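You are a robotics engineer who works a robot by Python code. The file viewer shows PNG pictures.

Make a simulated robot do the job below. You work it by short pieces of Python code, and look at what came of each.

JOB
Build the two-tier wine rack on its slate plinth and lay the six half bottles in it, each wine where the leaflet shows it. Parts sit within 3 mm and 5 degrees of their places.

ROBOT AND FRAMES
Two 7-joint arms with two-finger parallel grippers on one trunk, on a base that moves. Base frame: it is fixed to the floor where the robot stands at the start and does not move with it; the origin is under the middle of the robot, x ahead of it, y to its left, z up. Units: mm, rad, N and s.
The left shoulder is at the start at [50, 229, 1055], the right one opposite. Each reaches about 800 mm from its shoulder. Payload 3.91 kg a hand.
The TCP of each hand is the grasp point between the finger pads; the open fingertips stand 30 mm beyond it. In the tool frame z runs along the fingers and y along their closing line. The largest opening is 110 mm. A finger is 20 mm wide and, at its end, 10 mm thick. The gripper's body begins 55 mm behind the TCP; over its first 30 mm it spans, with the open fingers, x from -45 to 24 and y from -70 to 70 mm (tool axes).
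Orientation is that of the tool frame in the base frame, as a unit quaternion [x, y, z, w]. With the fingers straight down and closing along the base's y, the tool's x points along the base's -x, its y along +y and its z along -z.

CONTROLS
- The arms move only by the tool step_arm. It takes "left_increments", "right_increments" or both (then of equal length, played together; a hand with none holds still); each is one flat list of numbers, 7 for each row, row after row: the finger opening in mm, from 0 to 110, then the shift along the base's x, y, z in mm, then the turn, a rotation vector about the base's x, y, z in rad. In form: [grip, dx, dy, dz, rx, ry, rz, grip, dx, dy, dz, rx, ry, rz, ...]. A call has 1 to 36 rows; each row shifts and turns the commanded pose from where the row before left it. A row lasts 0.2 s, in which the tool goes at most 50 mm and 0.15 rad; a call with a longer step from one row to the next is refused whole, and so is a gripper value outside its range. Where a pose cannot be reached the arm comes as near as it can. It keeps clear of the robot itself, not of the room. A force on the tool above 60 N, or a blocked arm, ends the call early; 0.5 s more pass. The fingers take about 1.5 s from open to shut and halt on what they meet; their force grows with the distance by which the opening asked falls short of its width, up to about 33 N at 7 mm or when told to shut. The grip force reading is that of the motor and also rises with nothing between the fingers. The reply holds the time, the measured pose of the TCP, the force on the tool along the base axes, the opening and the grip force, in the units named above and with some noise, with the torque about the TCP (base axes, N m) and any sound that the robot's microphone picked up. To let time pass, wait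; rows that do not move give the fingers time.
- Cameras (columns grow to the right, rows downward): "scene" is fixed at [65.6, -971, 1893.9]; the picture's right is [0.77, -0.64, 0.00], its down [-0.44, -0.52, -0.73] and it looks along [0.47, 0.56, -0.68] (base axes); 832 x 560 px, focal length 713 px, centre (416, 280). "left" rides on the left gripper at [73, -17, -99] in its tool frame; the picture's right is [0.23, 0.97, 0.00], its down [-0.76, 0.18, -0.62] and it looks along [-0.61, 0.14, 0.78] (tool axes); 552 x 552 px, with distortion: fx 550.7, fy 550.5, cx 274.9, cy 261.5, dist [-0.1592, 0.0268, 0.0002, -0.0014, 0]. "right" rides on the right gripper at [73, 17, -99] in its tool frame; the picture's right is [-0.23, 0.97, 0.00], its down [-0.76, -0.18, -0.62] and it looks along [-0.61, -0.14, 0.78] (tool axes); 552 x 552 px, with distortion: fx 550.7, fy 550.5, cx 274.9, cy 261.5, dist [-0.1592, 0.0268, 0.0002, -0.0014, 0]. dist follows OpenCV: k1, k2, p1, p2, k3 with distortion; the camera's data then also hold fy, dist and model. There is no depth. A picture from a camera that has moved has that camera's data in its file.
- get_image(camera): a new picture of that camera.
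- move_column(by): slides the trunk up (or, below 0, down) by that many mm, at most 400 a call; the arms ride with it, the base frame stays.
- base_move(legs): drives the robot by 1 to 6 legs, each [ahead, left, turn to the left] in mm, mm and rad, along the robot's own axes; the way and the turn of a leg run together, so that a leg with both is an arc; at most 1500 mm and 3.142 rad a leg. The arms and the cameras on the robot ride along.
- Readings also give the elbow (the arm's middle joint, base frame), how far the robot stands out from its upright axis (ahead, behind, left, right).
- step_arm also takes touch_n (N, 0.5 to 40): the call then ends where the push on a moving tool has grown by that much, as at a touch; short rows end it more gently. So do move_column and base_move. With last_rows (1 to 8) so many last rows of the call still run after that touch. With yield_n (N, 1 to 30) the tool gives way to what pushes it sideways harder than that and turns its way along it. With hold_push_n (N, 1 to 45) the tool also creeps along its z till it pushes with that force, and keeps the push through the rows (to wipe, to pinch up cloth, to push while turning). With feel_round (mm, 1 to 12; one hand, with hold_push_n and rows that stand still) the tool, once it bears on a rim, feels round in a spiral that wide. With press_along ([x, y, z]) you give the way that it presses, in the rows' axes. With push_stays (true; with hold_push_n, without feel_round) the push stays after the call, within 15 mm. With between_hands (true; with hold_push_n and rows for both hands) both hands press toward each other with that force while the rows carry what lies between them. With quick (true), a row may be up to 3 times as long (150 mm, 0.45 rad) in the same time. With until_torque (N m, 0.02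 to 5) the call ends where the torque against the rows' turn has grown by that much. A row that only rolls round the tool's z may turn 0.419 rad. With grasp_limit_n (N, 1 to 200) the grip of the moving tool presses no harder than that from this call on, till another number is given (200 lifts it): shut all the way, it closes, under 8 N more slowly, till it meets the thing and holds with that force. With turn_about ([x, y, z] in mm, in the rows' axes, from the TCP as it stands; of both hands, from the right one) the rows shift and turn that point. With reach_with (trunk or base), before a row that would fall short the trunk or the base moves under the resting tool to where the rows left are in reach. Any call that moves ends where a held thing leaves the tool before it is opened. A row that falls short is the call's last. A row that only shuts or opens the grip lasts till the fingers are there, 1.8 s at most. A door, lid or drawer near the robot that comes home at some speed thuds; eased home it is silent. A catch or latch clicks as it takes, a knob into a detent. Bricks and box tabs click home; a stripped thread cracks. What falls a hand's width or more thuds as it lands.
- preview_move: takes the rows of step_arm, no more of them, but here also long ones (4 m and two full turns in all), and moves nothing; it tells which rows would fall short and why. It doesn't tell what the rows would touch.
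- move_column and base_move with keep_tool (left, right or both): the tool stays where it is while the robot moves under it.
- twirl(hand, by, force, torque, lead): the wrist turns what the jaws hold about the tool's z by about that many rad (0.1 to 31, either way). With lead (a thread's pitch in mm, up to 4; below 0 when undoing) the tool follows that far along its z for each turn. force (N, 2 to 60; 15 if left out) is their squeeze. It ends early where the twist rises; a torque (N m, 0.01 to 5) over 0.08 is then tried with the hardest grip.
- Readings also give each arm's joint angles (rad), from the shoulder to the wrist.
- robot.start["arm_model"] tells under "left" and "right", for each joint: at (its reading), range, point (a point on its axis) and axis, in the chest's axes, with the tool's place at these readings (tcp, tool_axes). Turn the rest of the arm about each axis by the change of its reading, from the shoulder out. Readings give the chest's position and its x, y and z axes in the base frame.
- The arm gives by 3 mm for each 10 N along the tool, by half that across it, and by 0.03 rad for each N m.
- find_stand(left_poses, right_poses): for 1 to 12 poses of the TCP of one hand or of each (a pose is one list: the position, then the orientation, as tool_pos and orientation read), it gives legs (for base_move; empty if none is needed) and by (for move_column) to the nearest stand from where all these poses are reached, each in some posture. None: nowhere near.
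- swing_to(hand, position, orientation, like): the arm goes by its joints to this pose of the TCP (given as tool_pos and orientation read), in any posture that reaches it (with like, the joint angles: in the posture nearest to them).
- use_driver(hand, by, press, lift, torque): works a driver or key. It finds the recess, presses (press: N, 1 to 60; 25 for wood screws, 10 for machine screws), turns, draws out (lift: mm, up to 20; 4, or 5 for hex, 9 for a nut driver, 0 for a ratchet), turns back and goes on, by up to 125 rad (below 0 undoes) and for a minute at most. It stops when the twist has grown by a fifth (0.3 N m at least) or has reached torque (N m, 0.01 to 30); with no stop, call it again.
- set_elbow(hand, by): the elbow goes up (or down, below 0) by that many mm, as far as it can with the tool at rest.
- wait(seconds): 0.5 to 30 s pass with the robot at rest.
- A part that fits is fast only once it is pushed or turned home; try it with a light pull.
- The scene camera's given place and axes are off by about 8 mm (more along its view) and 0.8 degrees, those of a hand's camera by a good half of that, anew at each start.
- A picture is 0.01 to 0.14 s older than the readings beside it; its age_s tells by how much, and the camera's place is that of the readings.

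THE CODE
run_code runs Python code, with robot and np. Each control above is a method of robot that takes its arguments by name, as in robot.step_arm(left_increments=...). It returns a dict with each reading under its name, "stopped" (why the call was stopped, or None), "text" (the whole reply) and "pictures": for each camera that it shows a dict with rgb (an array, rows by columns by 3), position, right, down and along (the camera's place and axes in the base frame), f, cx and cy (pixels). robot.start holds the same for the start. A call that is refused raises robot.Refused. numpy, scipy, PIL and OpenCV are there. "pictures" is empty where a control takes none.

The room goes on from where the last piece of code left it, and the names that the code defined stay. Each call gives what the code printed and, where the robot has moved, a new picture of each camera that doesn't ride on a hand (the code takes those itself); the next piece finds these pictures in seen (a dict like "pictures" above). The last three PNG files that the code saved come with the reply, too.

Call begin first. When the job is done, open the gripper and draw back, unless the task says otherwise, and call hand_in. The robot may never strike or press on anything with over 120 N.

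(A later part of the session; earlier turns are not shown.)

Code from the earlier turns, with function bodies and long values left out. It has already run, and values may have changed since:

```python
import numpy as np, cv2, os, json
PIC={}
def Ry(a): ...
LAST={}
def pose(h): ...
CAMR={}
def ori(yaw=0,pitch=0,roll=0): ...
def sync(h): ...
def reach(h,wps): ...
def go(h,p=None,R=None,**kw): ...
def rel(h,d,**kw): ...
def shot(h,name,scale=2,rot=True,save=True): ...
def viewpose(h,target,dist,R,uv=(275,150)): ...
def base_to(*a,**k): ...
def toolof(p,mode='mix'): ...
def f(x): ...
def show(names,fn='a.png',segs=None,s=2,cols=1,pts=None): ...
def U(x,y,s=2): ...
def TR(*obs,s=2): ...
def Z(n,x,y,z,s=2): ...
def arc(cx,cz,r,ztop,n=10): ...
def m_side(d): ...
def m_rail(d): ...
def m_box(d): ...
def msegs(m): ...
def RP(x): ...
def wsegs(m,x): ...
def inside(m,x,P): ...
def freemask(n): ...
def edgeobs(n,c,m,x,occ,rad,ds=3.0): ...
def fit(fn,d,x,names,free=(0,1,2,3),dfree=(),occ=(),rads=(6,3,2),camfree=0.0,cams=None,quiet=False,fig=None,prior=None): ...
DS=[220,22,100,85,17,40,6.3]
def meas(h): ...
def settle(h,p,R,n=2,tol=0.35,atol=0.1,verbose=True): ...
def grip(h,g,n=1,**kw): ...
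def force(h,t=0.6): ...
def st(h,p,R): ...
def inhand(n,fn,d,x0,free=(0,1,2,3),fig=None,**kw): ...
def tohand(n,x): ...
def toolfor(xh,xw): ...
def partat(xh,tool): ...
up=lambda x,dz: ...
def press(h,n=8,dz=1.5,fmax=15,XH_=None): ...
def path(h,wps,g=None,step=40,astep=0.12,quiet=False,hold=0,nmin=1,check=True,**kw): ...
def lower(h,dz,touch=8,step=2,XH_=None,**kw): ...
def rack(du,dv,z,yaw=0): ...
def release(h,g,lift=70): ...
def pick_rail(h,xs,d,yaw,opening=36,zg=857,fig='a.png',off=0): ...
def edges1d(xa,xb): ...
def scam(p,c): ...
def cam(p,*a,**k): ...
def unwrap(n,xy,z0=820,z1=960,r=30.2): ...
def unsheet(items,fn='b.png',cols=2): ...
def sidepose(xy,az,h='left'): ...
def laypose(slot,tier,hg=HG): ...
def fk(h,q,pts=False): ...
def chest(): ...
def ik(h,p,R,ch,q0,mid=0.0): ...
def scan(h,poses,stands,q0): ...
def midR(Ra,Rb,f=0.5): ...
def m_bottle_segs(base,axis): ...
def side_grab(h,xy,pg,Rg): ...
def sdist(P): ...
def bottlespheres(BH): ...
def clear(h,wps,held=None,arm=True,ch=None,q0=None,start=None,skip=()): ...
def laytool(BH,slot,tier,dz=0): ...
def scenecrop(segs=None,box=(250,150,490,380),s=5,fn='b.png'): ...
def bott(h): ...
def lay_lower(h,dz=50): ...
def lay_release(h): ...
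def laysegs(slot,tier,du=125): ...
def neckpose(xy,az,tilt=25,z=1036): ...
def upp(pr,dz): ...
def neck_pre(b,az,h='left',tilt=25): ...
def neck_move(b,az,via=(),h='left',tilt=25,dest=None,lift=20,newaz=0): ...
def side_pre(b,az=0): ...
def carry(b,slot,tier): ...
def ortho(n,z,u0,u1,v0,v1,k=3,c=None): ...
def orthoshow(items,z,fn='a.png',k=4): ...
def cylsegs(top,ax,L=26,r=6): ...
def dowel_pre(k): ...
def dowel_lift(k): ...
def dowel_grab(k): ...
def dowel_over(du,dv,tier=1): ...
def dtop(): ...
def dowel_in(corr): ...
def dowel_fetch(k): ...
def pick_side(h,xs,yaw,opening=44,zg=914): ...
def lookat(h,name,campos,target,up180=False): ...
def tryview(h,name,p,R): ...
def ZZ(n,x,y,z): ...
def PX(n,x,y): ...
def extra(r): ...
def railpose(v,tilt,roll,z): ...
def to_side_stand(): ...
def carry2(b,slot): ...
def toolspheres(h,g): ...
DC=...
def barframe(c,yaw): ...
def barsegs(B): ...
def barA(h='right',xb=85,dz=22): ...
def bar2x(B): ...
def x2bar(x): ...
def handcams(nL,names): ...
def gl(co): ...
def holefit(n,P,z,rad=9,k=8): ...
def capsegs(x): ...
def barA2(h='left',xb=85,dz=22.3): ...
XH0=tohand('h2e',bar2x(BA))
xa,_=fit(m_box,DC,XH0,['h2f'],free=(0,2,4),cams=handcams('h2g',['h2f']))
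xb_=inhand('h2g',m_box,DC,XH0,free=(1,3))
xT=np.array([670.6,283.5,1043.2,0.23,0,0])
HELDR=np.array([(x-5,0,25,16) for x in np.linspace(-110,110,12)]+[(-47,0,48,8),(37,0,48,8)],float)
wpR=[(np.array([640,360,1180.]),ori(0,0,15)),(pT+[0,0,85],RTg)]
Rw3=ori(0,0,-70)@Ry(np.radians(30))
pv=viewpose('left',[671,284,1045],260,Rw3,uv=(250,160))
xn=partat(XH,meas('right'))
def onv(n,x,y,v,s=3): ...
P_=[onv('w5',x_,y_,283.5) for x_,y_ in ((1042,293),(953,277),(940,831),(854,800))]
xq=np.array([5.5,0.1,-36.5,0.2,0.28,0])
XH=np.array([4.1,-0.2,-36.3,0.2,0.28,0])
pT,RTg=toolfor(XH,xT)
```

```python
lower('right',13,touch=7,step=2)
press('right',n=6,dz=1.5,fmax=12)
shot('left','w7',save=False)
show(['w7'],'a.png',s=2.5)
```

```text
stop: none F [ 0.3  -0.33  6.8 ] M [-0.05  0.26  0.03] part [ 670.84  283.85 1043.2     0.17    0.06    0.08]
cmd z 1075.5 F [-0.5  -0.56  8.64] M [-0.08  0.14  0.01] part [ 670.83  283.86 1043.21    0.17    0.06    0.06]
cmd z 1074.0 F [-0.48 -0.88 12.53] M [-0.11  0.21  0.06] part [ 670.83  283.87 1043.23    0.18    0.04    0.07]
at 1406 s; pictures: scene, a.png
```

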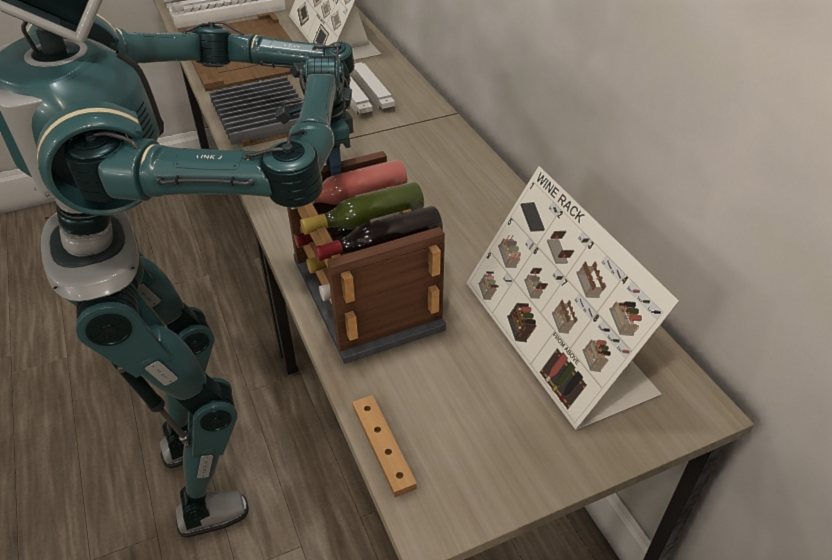

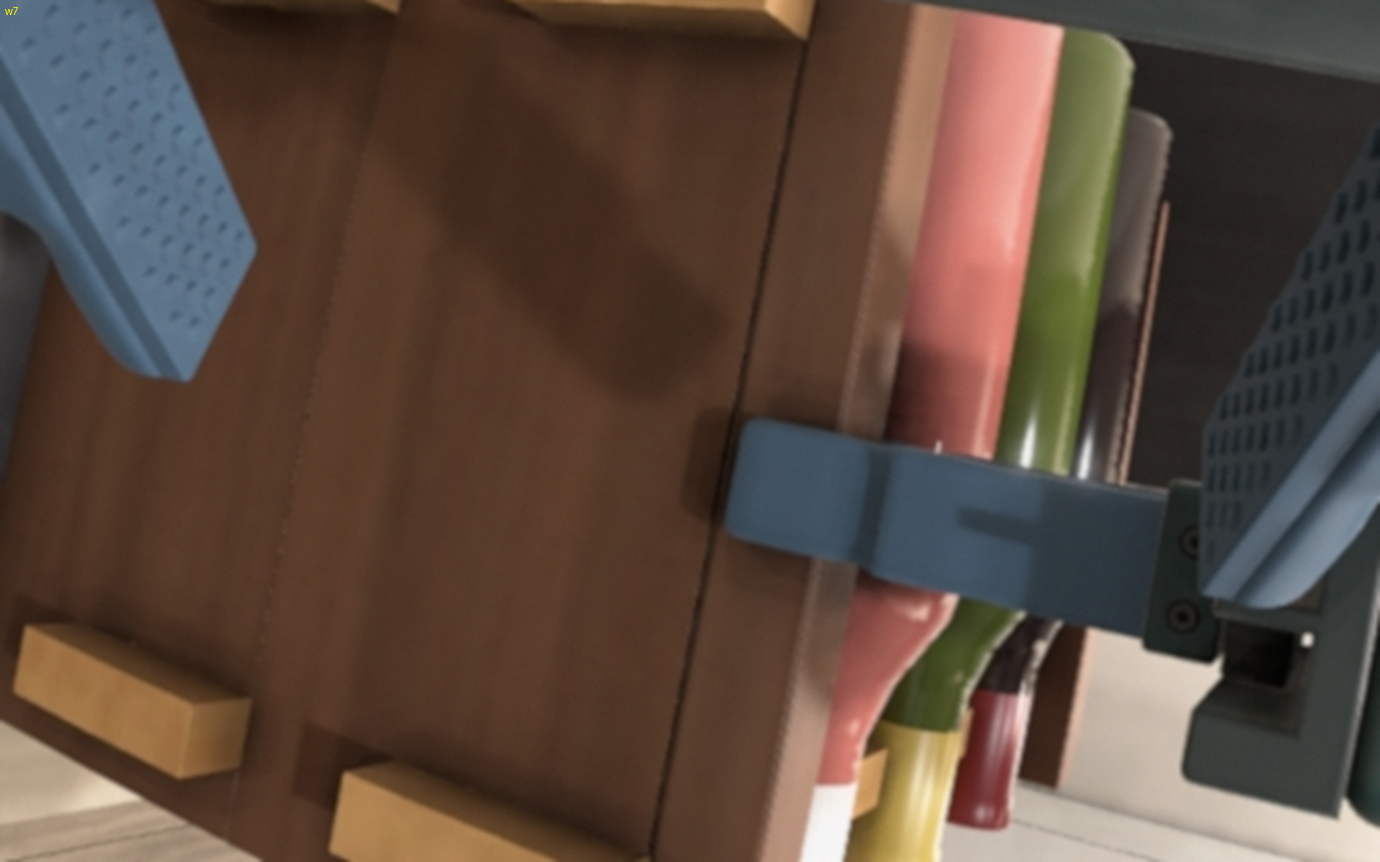

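```python
release('right',27,lift=100)
grip('right',110)
rel('left',[0,110,40],quiet=True); force('left',0.5); shot('left','f1',save=False)
Rv=ori(0,10)
go('right',np.array([560,150,1230.]),ori(0,0),quiet=True); force('right',0.5); shot('right','f2',save=False)
show(['f1','f2'],'a.png',s=2)
print([k for k in PIC if 'leaf' in k.lower() or k.startswith('L')][:20])
```

```text
right p=[ 665.88  283.67 1079.6 ] z=[0.002, 0.0, -1.0] y=[0.001, 1.0, 0.0] F=[-0.59 -0.48  1.  ] open=27.1 gf=0.1 stop=None
lifted None
right p=[ 665.48  283.97 1178.9 ] z=[0.002, 0.0, -1.0] y=[-0.001, 1.0, 0.0] F=[-0.14 -0.25  0.1 ] open=110.3 gf=0.1 stop=None
[]
at 1418 s; pictures: scene, a.png
```

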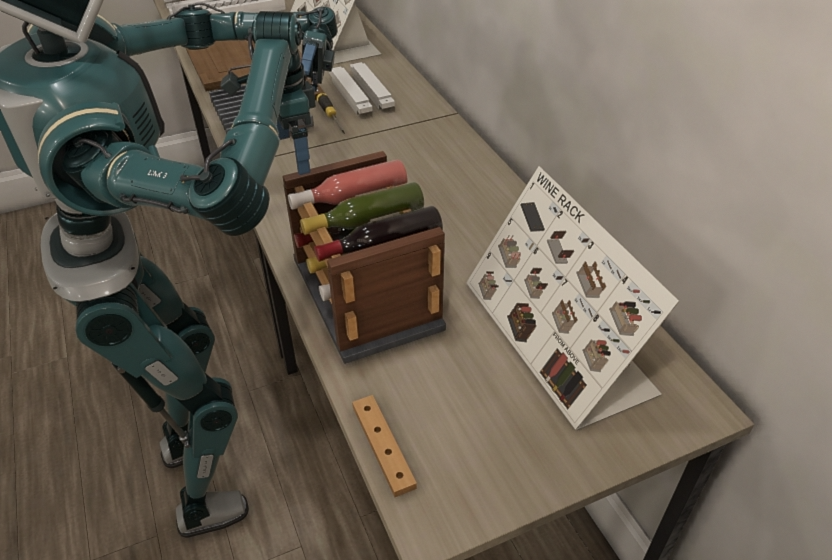

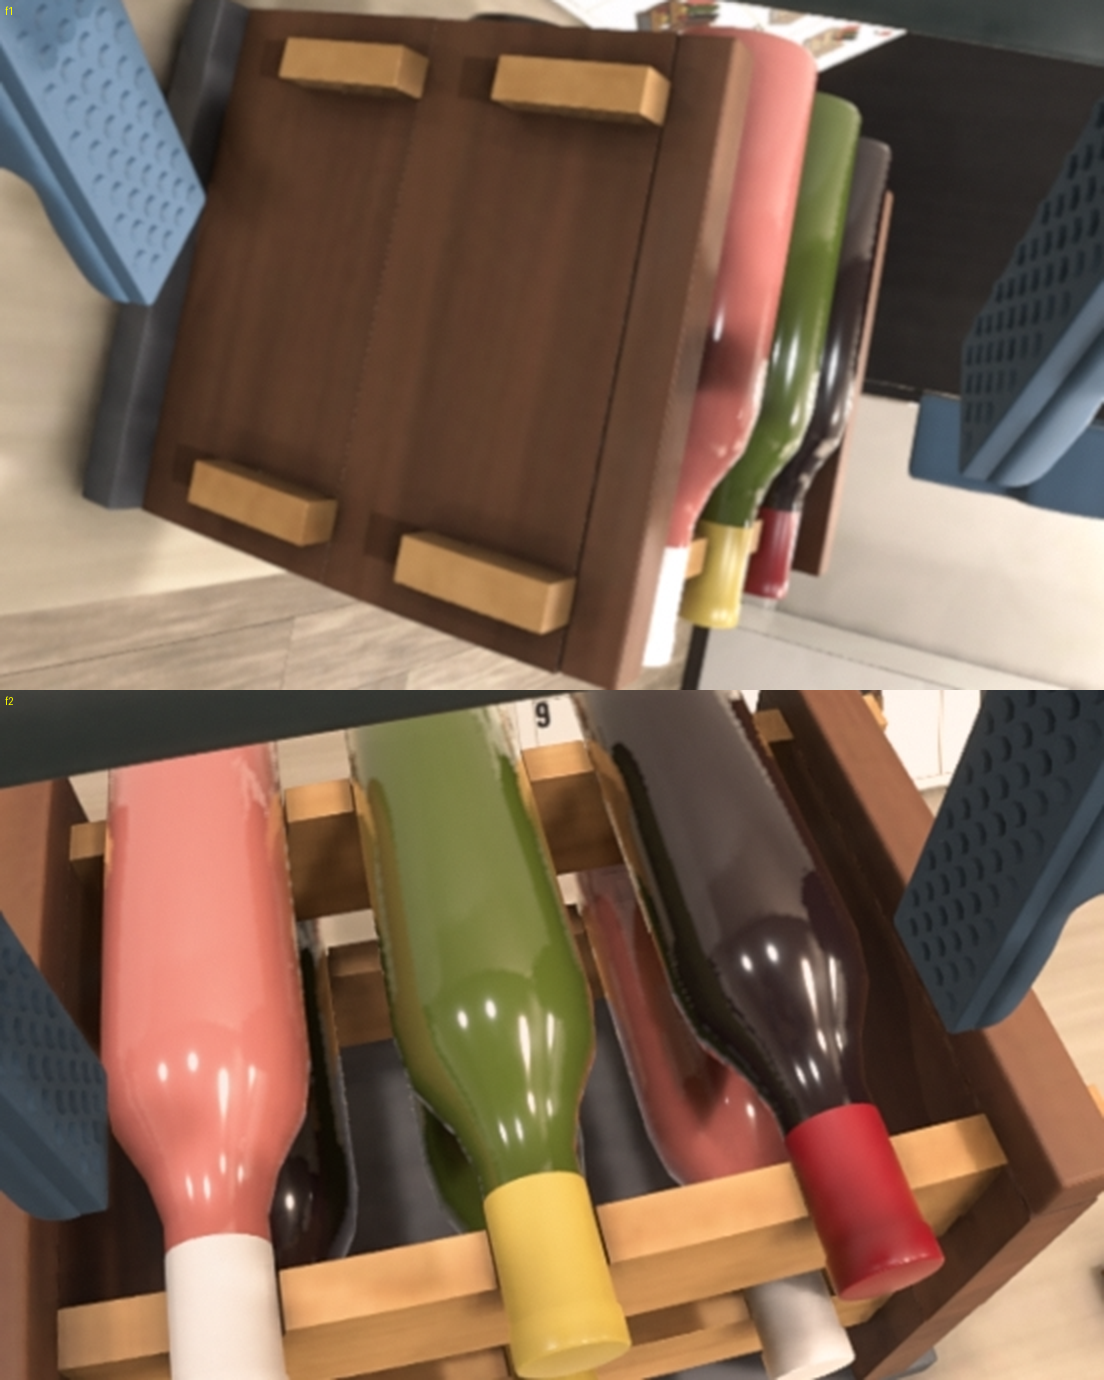

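```python
go('left',np.array([600,620,1220.]),ori(0,0,-25),quiet=True)
go('right',np.array([600,200,1230.]),ori(0,0,10),quiet=True)
base_to(150,20,0)
print(pose('left')[0],pose('right')[0])
print(ori(0,20).round(2),(ori(0,20)@CAMR['right'][:,2]).round(2),(ori(0,-20)@CAMR['right'][:,2]).round(2))
print(list(PIC)[:40])
```

```text
base [150.16  23.82   0.01] None [447.0, 295.0, 563.0, 535.0]
[ 547.75  242.36 1219.3 ] [ 546.24 -176.89 1230.1 ]
[[-0.94  0.    0.34]
 [ 0.    1.    0.  ]
 [-0.34  0.   -0.94]] [ 0.84 -0.14 -0.53] [ 0.3  -0.14 -0.94]
['s0', 'r0', 'l0', 'lf0', 's1', 'lf1', 'lf2', 'lf3', 'lf4', 'lf5', 'lf6', 'lf7', 'lf8', 'lf9', 'cr0', 'cr1', 'cr2', 'cr3', 'cr4', 'cr5', 'cr6', 'cr7', 'cr8', 'cr9', 'cr10', 'cr11', 'cr12', 'cr13', 'cr14', 'cr15', 'cr16', 'cr17', 'cl0', 'cl1', 'cl2', 'cl3', 'cl4', 'cl5', 'cl6', 'cl7']
at 1425 s; pictures: scene
```

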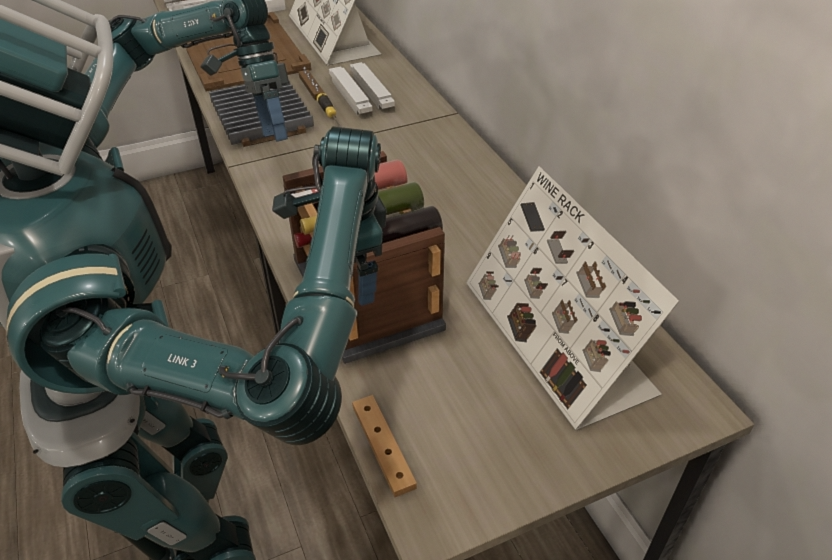

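```python
Rv=ori(0,15)
pv=viewpose('right',[925,-170,880],370,Rv,uv=(275,150)); print(pv)
if clear('right',[(pv,Rv)])>40:
    go('right',pv,Rv,quiet=True); force('right',0.5); shot('right','f3',save=False)
Rv2=ori(0,5)
pv2=viewpose('left',[650,144,990],450,Rv2,uv=(275,150)); print(pv2)
if clear('left',[(pv2,Rv2)])>40 and reach('left',[(pv2,Rv2)]):
    go('left',pv2,Rv2,quiet=True); force('left',0.5); shot('left','f4',save=False)
show([n for n in ('f3',) if n in PIC],'a.png',s=3)
show([n for n in ('f4',) if n in PIC],'b.png',s=3)
```

```text
[ 778.05 -148.67 1079.56]
clearance [(('hand', 'rack'), 53), (('hand', 'top'), 106), (('arm', 'rack'), 178), (('hand', 'prop'), 193), (('hand', 'leaflet'), 201)] joint margin 0.47
[ 497.33  114.85 1279.32]
clearance [(('hand', 'top'), 109), (('hand', 'rack'), 116), (('arm', 'top'), 305), (('arm', 'rack'), 308), (('hand', 'table'), 361)] joint margin 0.4
at 1429 s; pictures: scene, a.png, b.png
```

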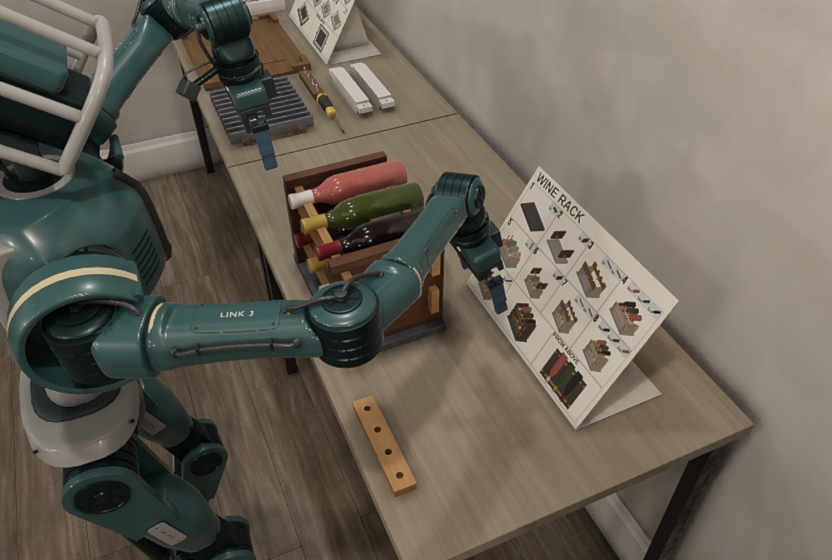

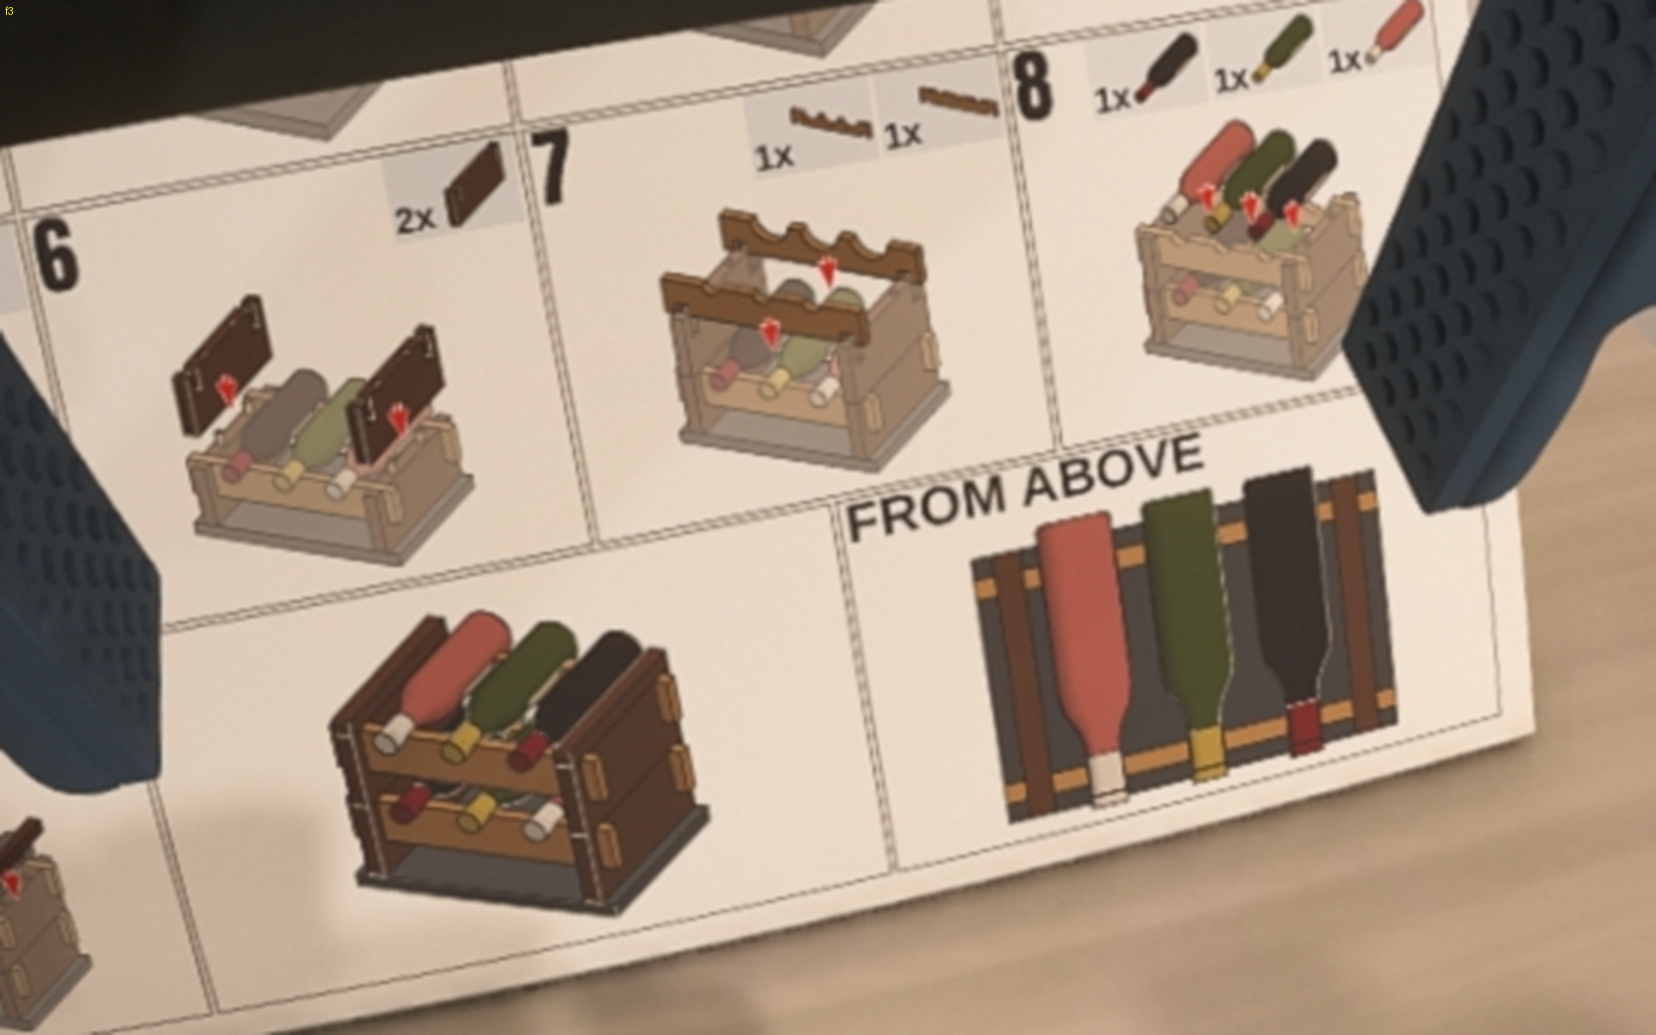

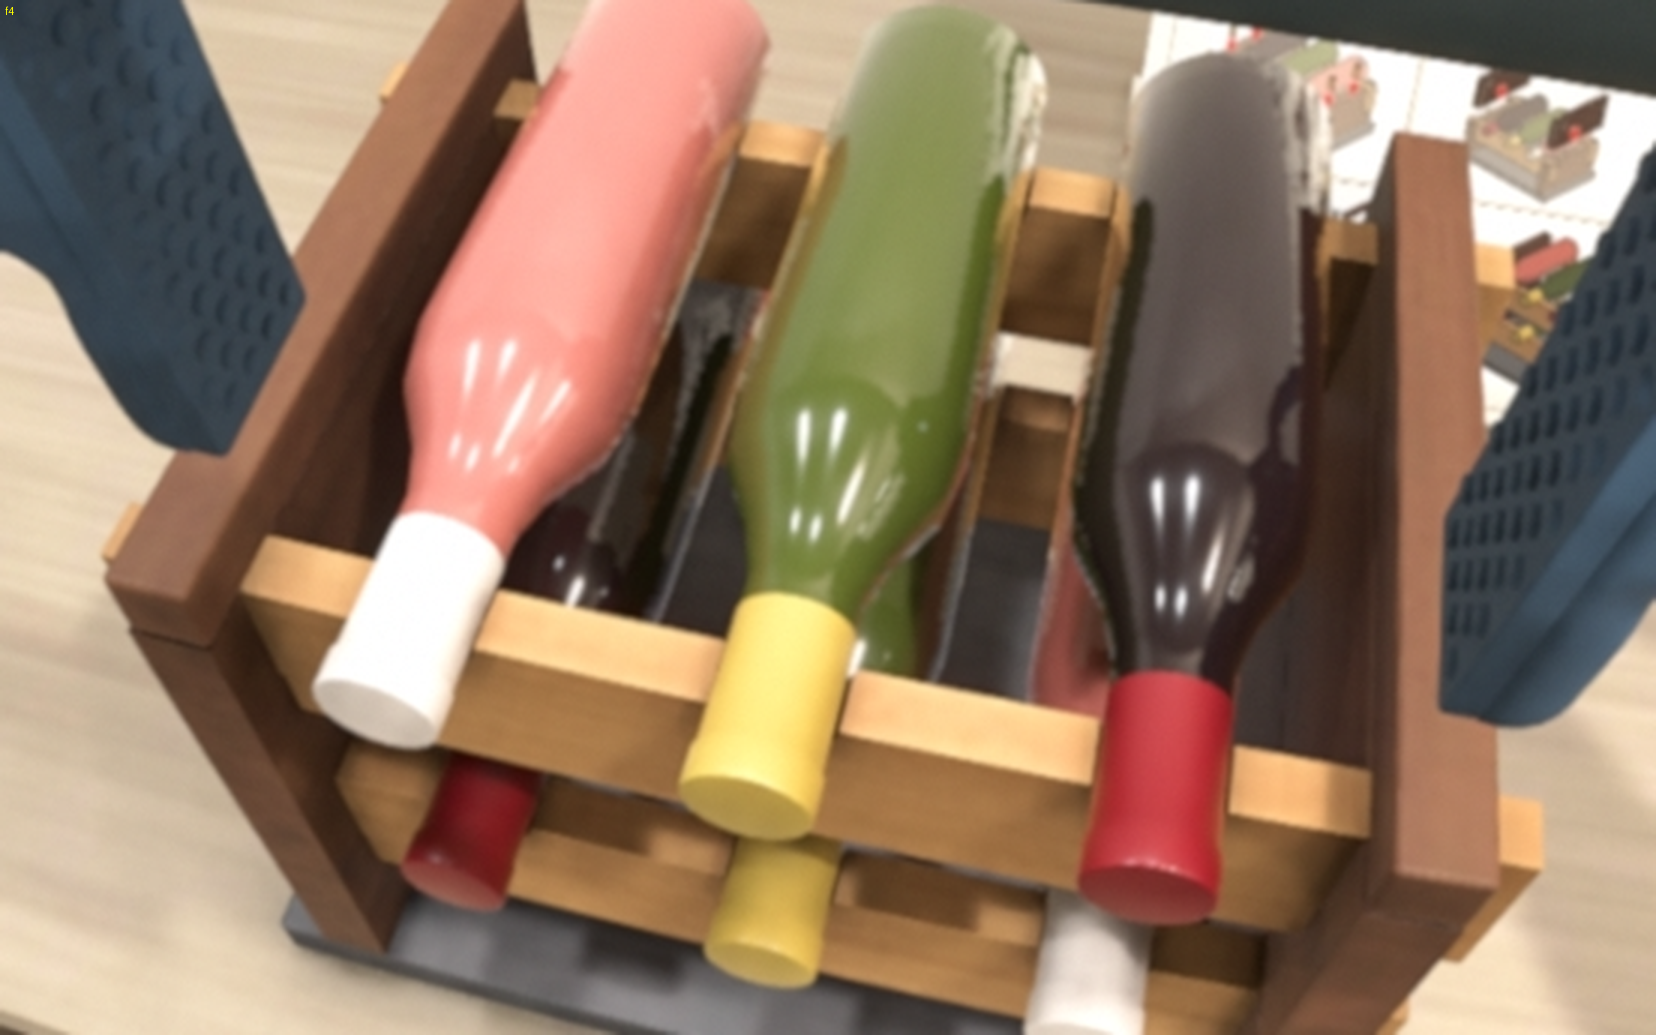

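```python
path('right',[(np.array([700,-220,1170.]),ori(0,10)),(np.array([540,-240,1180.]),ori(0,10))],quiet=True,g=110)
go('left',np.array([540,270,1220.]),ori(0,10),quiet=True,g=110)
base_to(0,20,0)
print(force('left',2.0),force('right'),pose('left')[0],pose('right')[0],LAST['left_opening'],LAST['right_opening'])
scenecrop(None,box=(250,120,510,400),s=4)
```

```text
base [ 2.63 20.58  0.01] None [424.0, 295.0, 550.0, 567.0]
(array([ 0.05, -0.05, -0.03]), array([-0.01,  0.01,  0.  ])) (array([ 0.04, -0.08,  0.11]), array([-0.  ,  0.01,  0.05])) [ 389.52  266.86 1219.3 ] [ 388.18 -244.27 1179.1 ] 109.8 110.3
at 1437 s; pictures: scene, b.png
```

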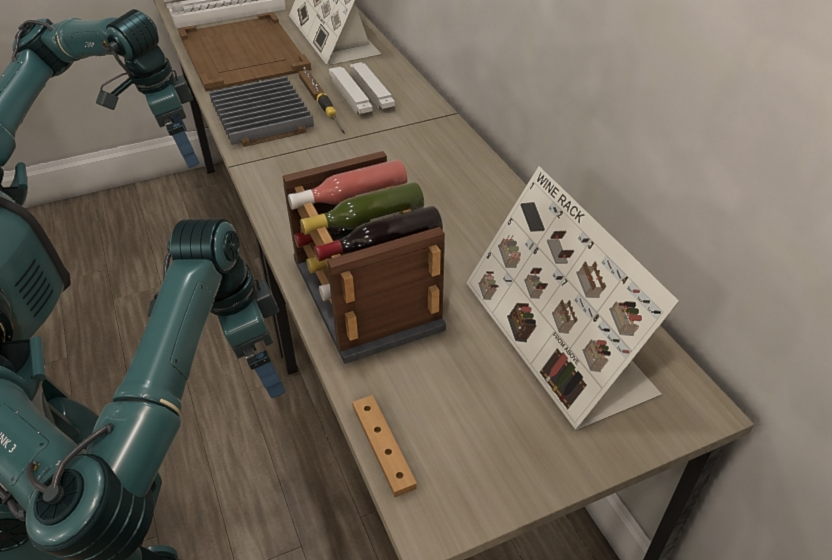

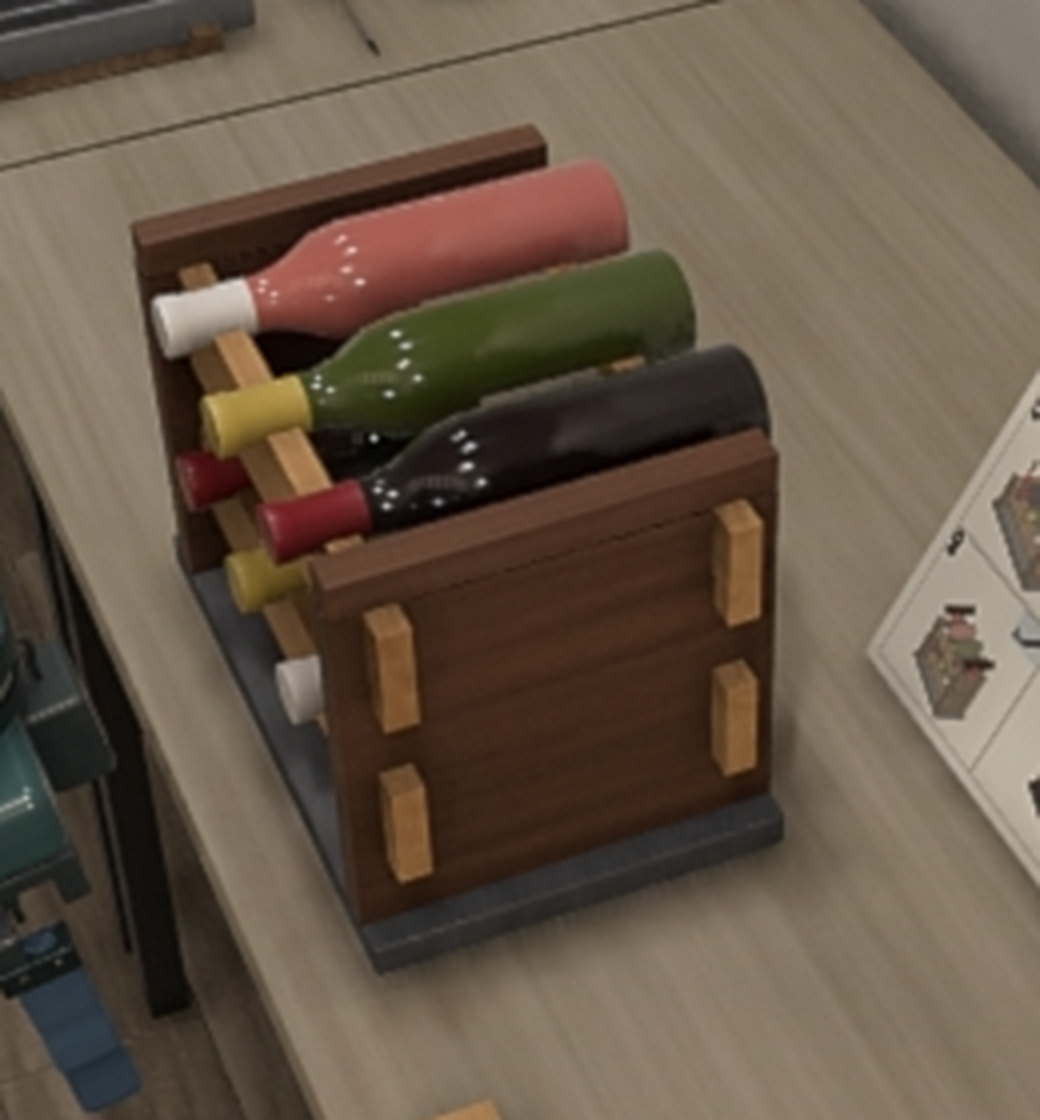

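Request:
hand_in()

```text
Handed in.
```

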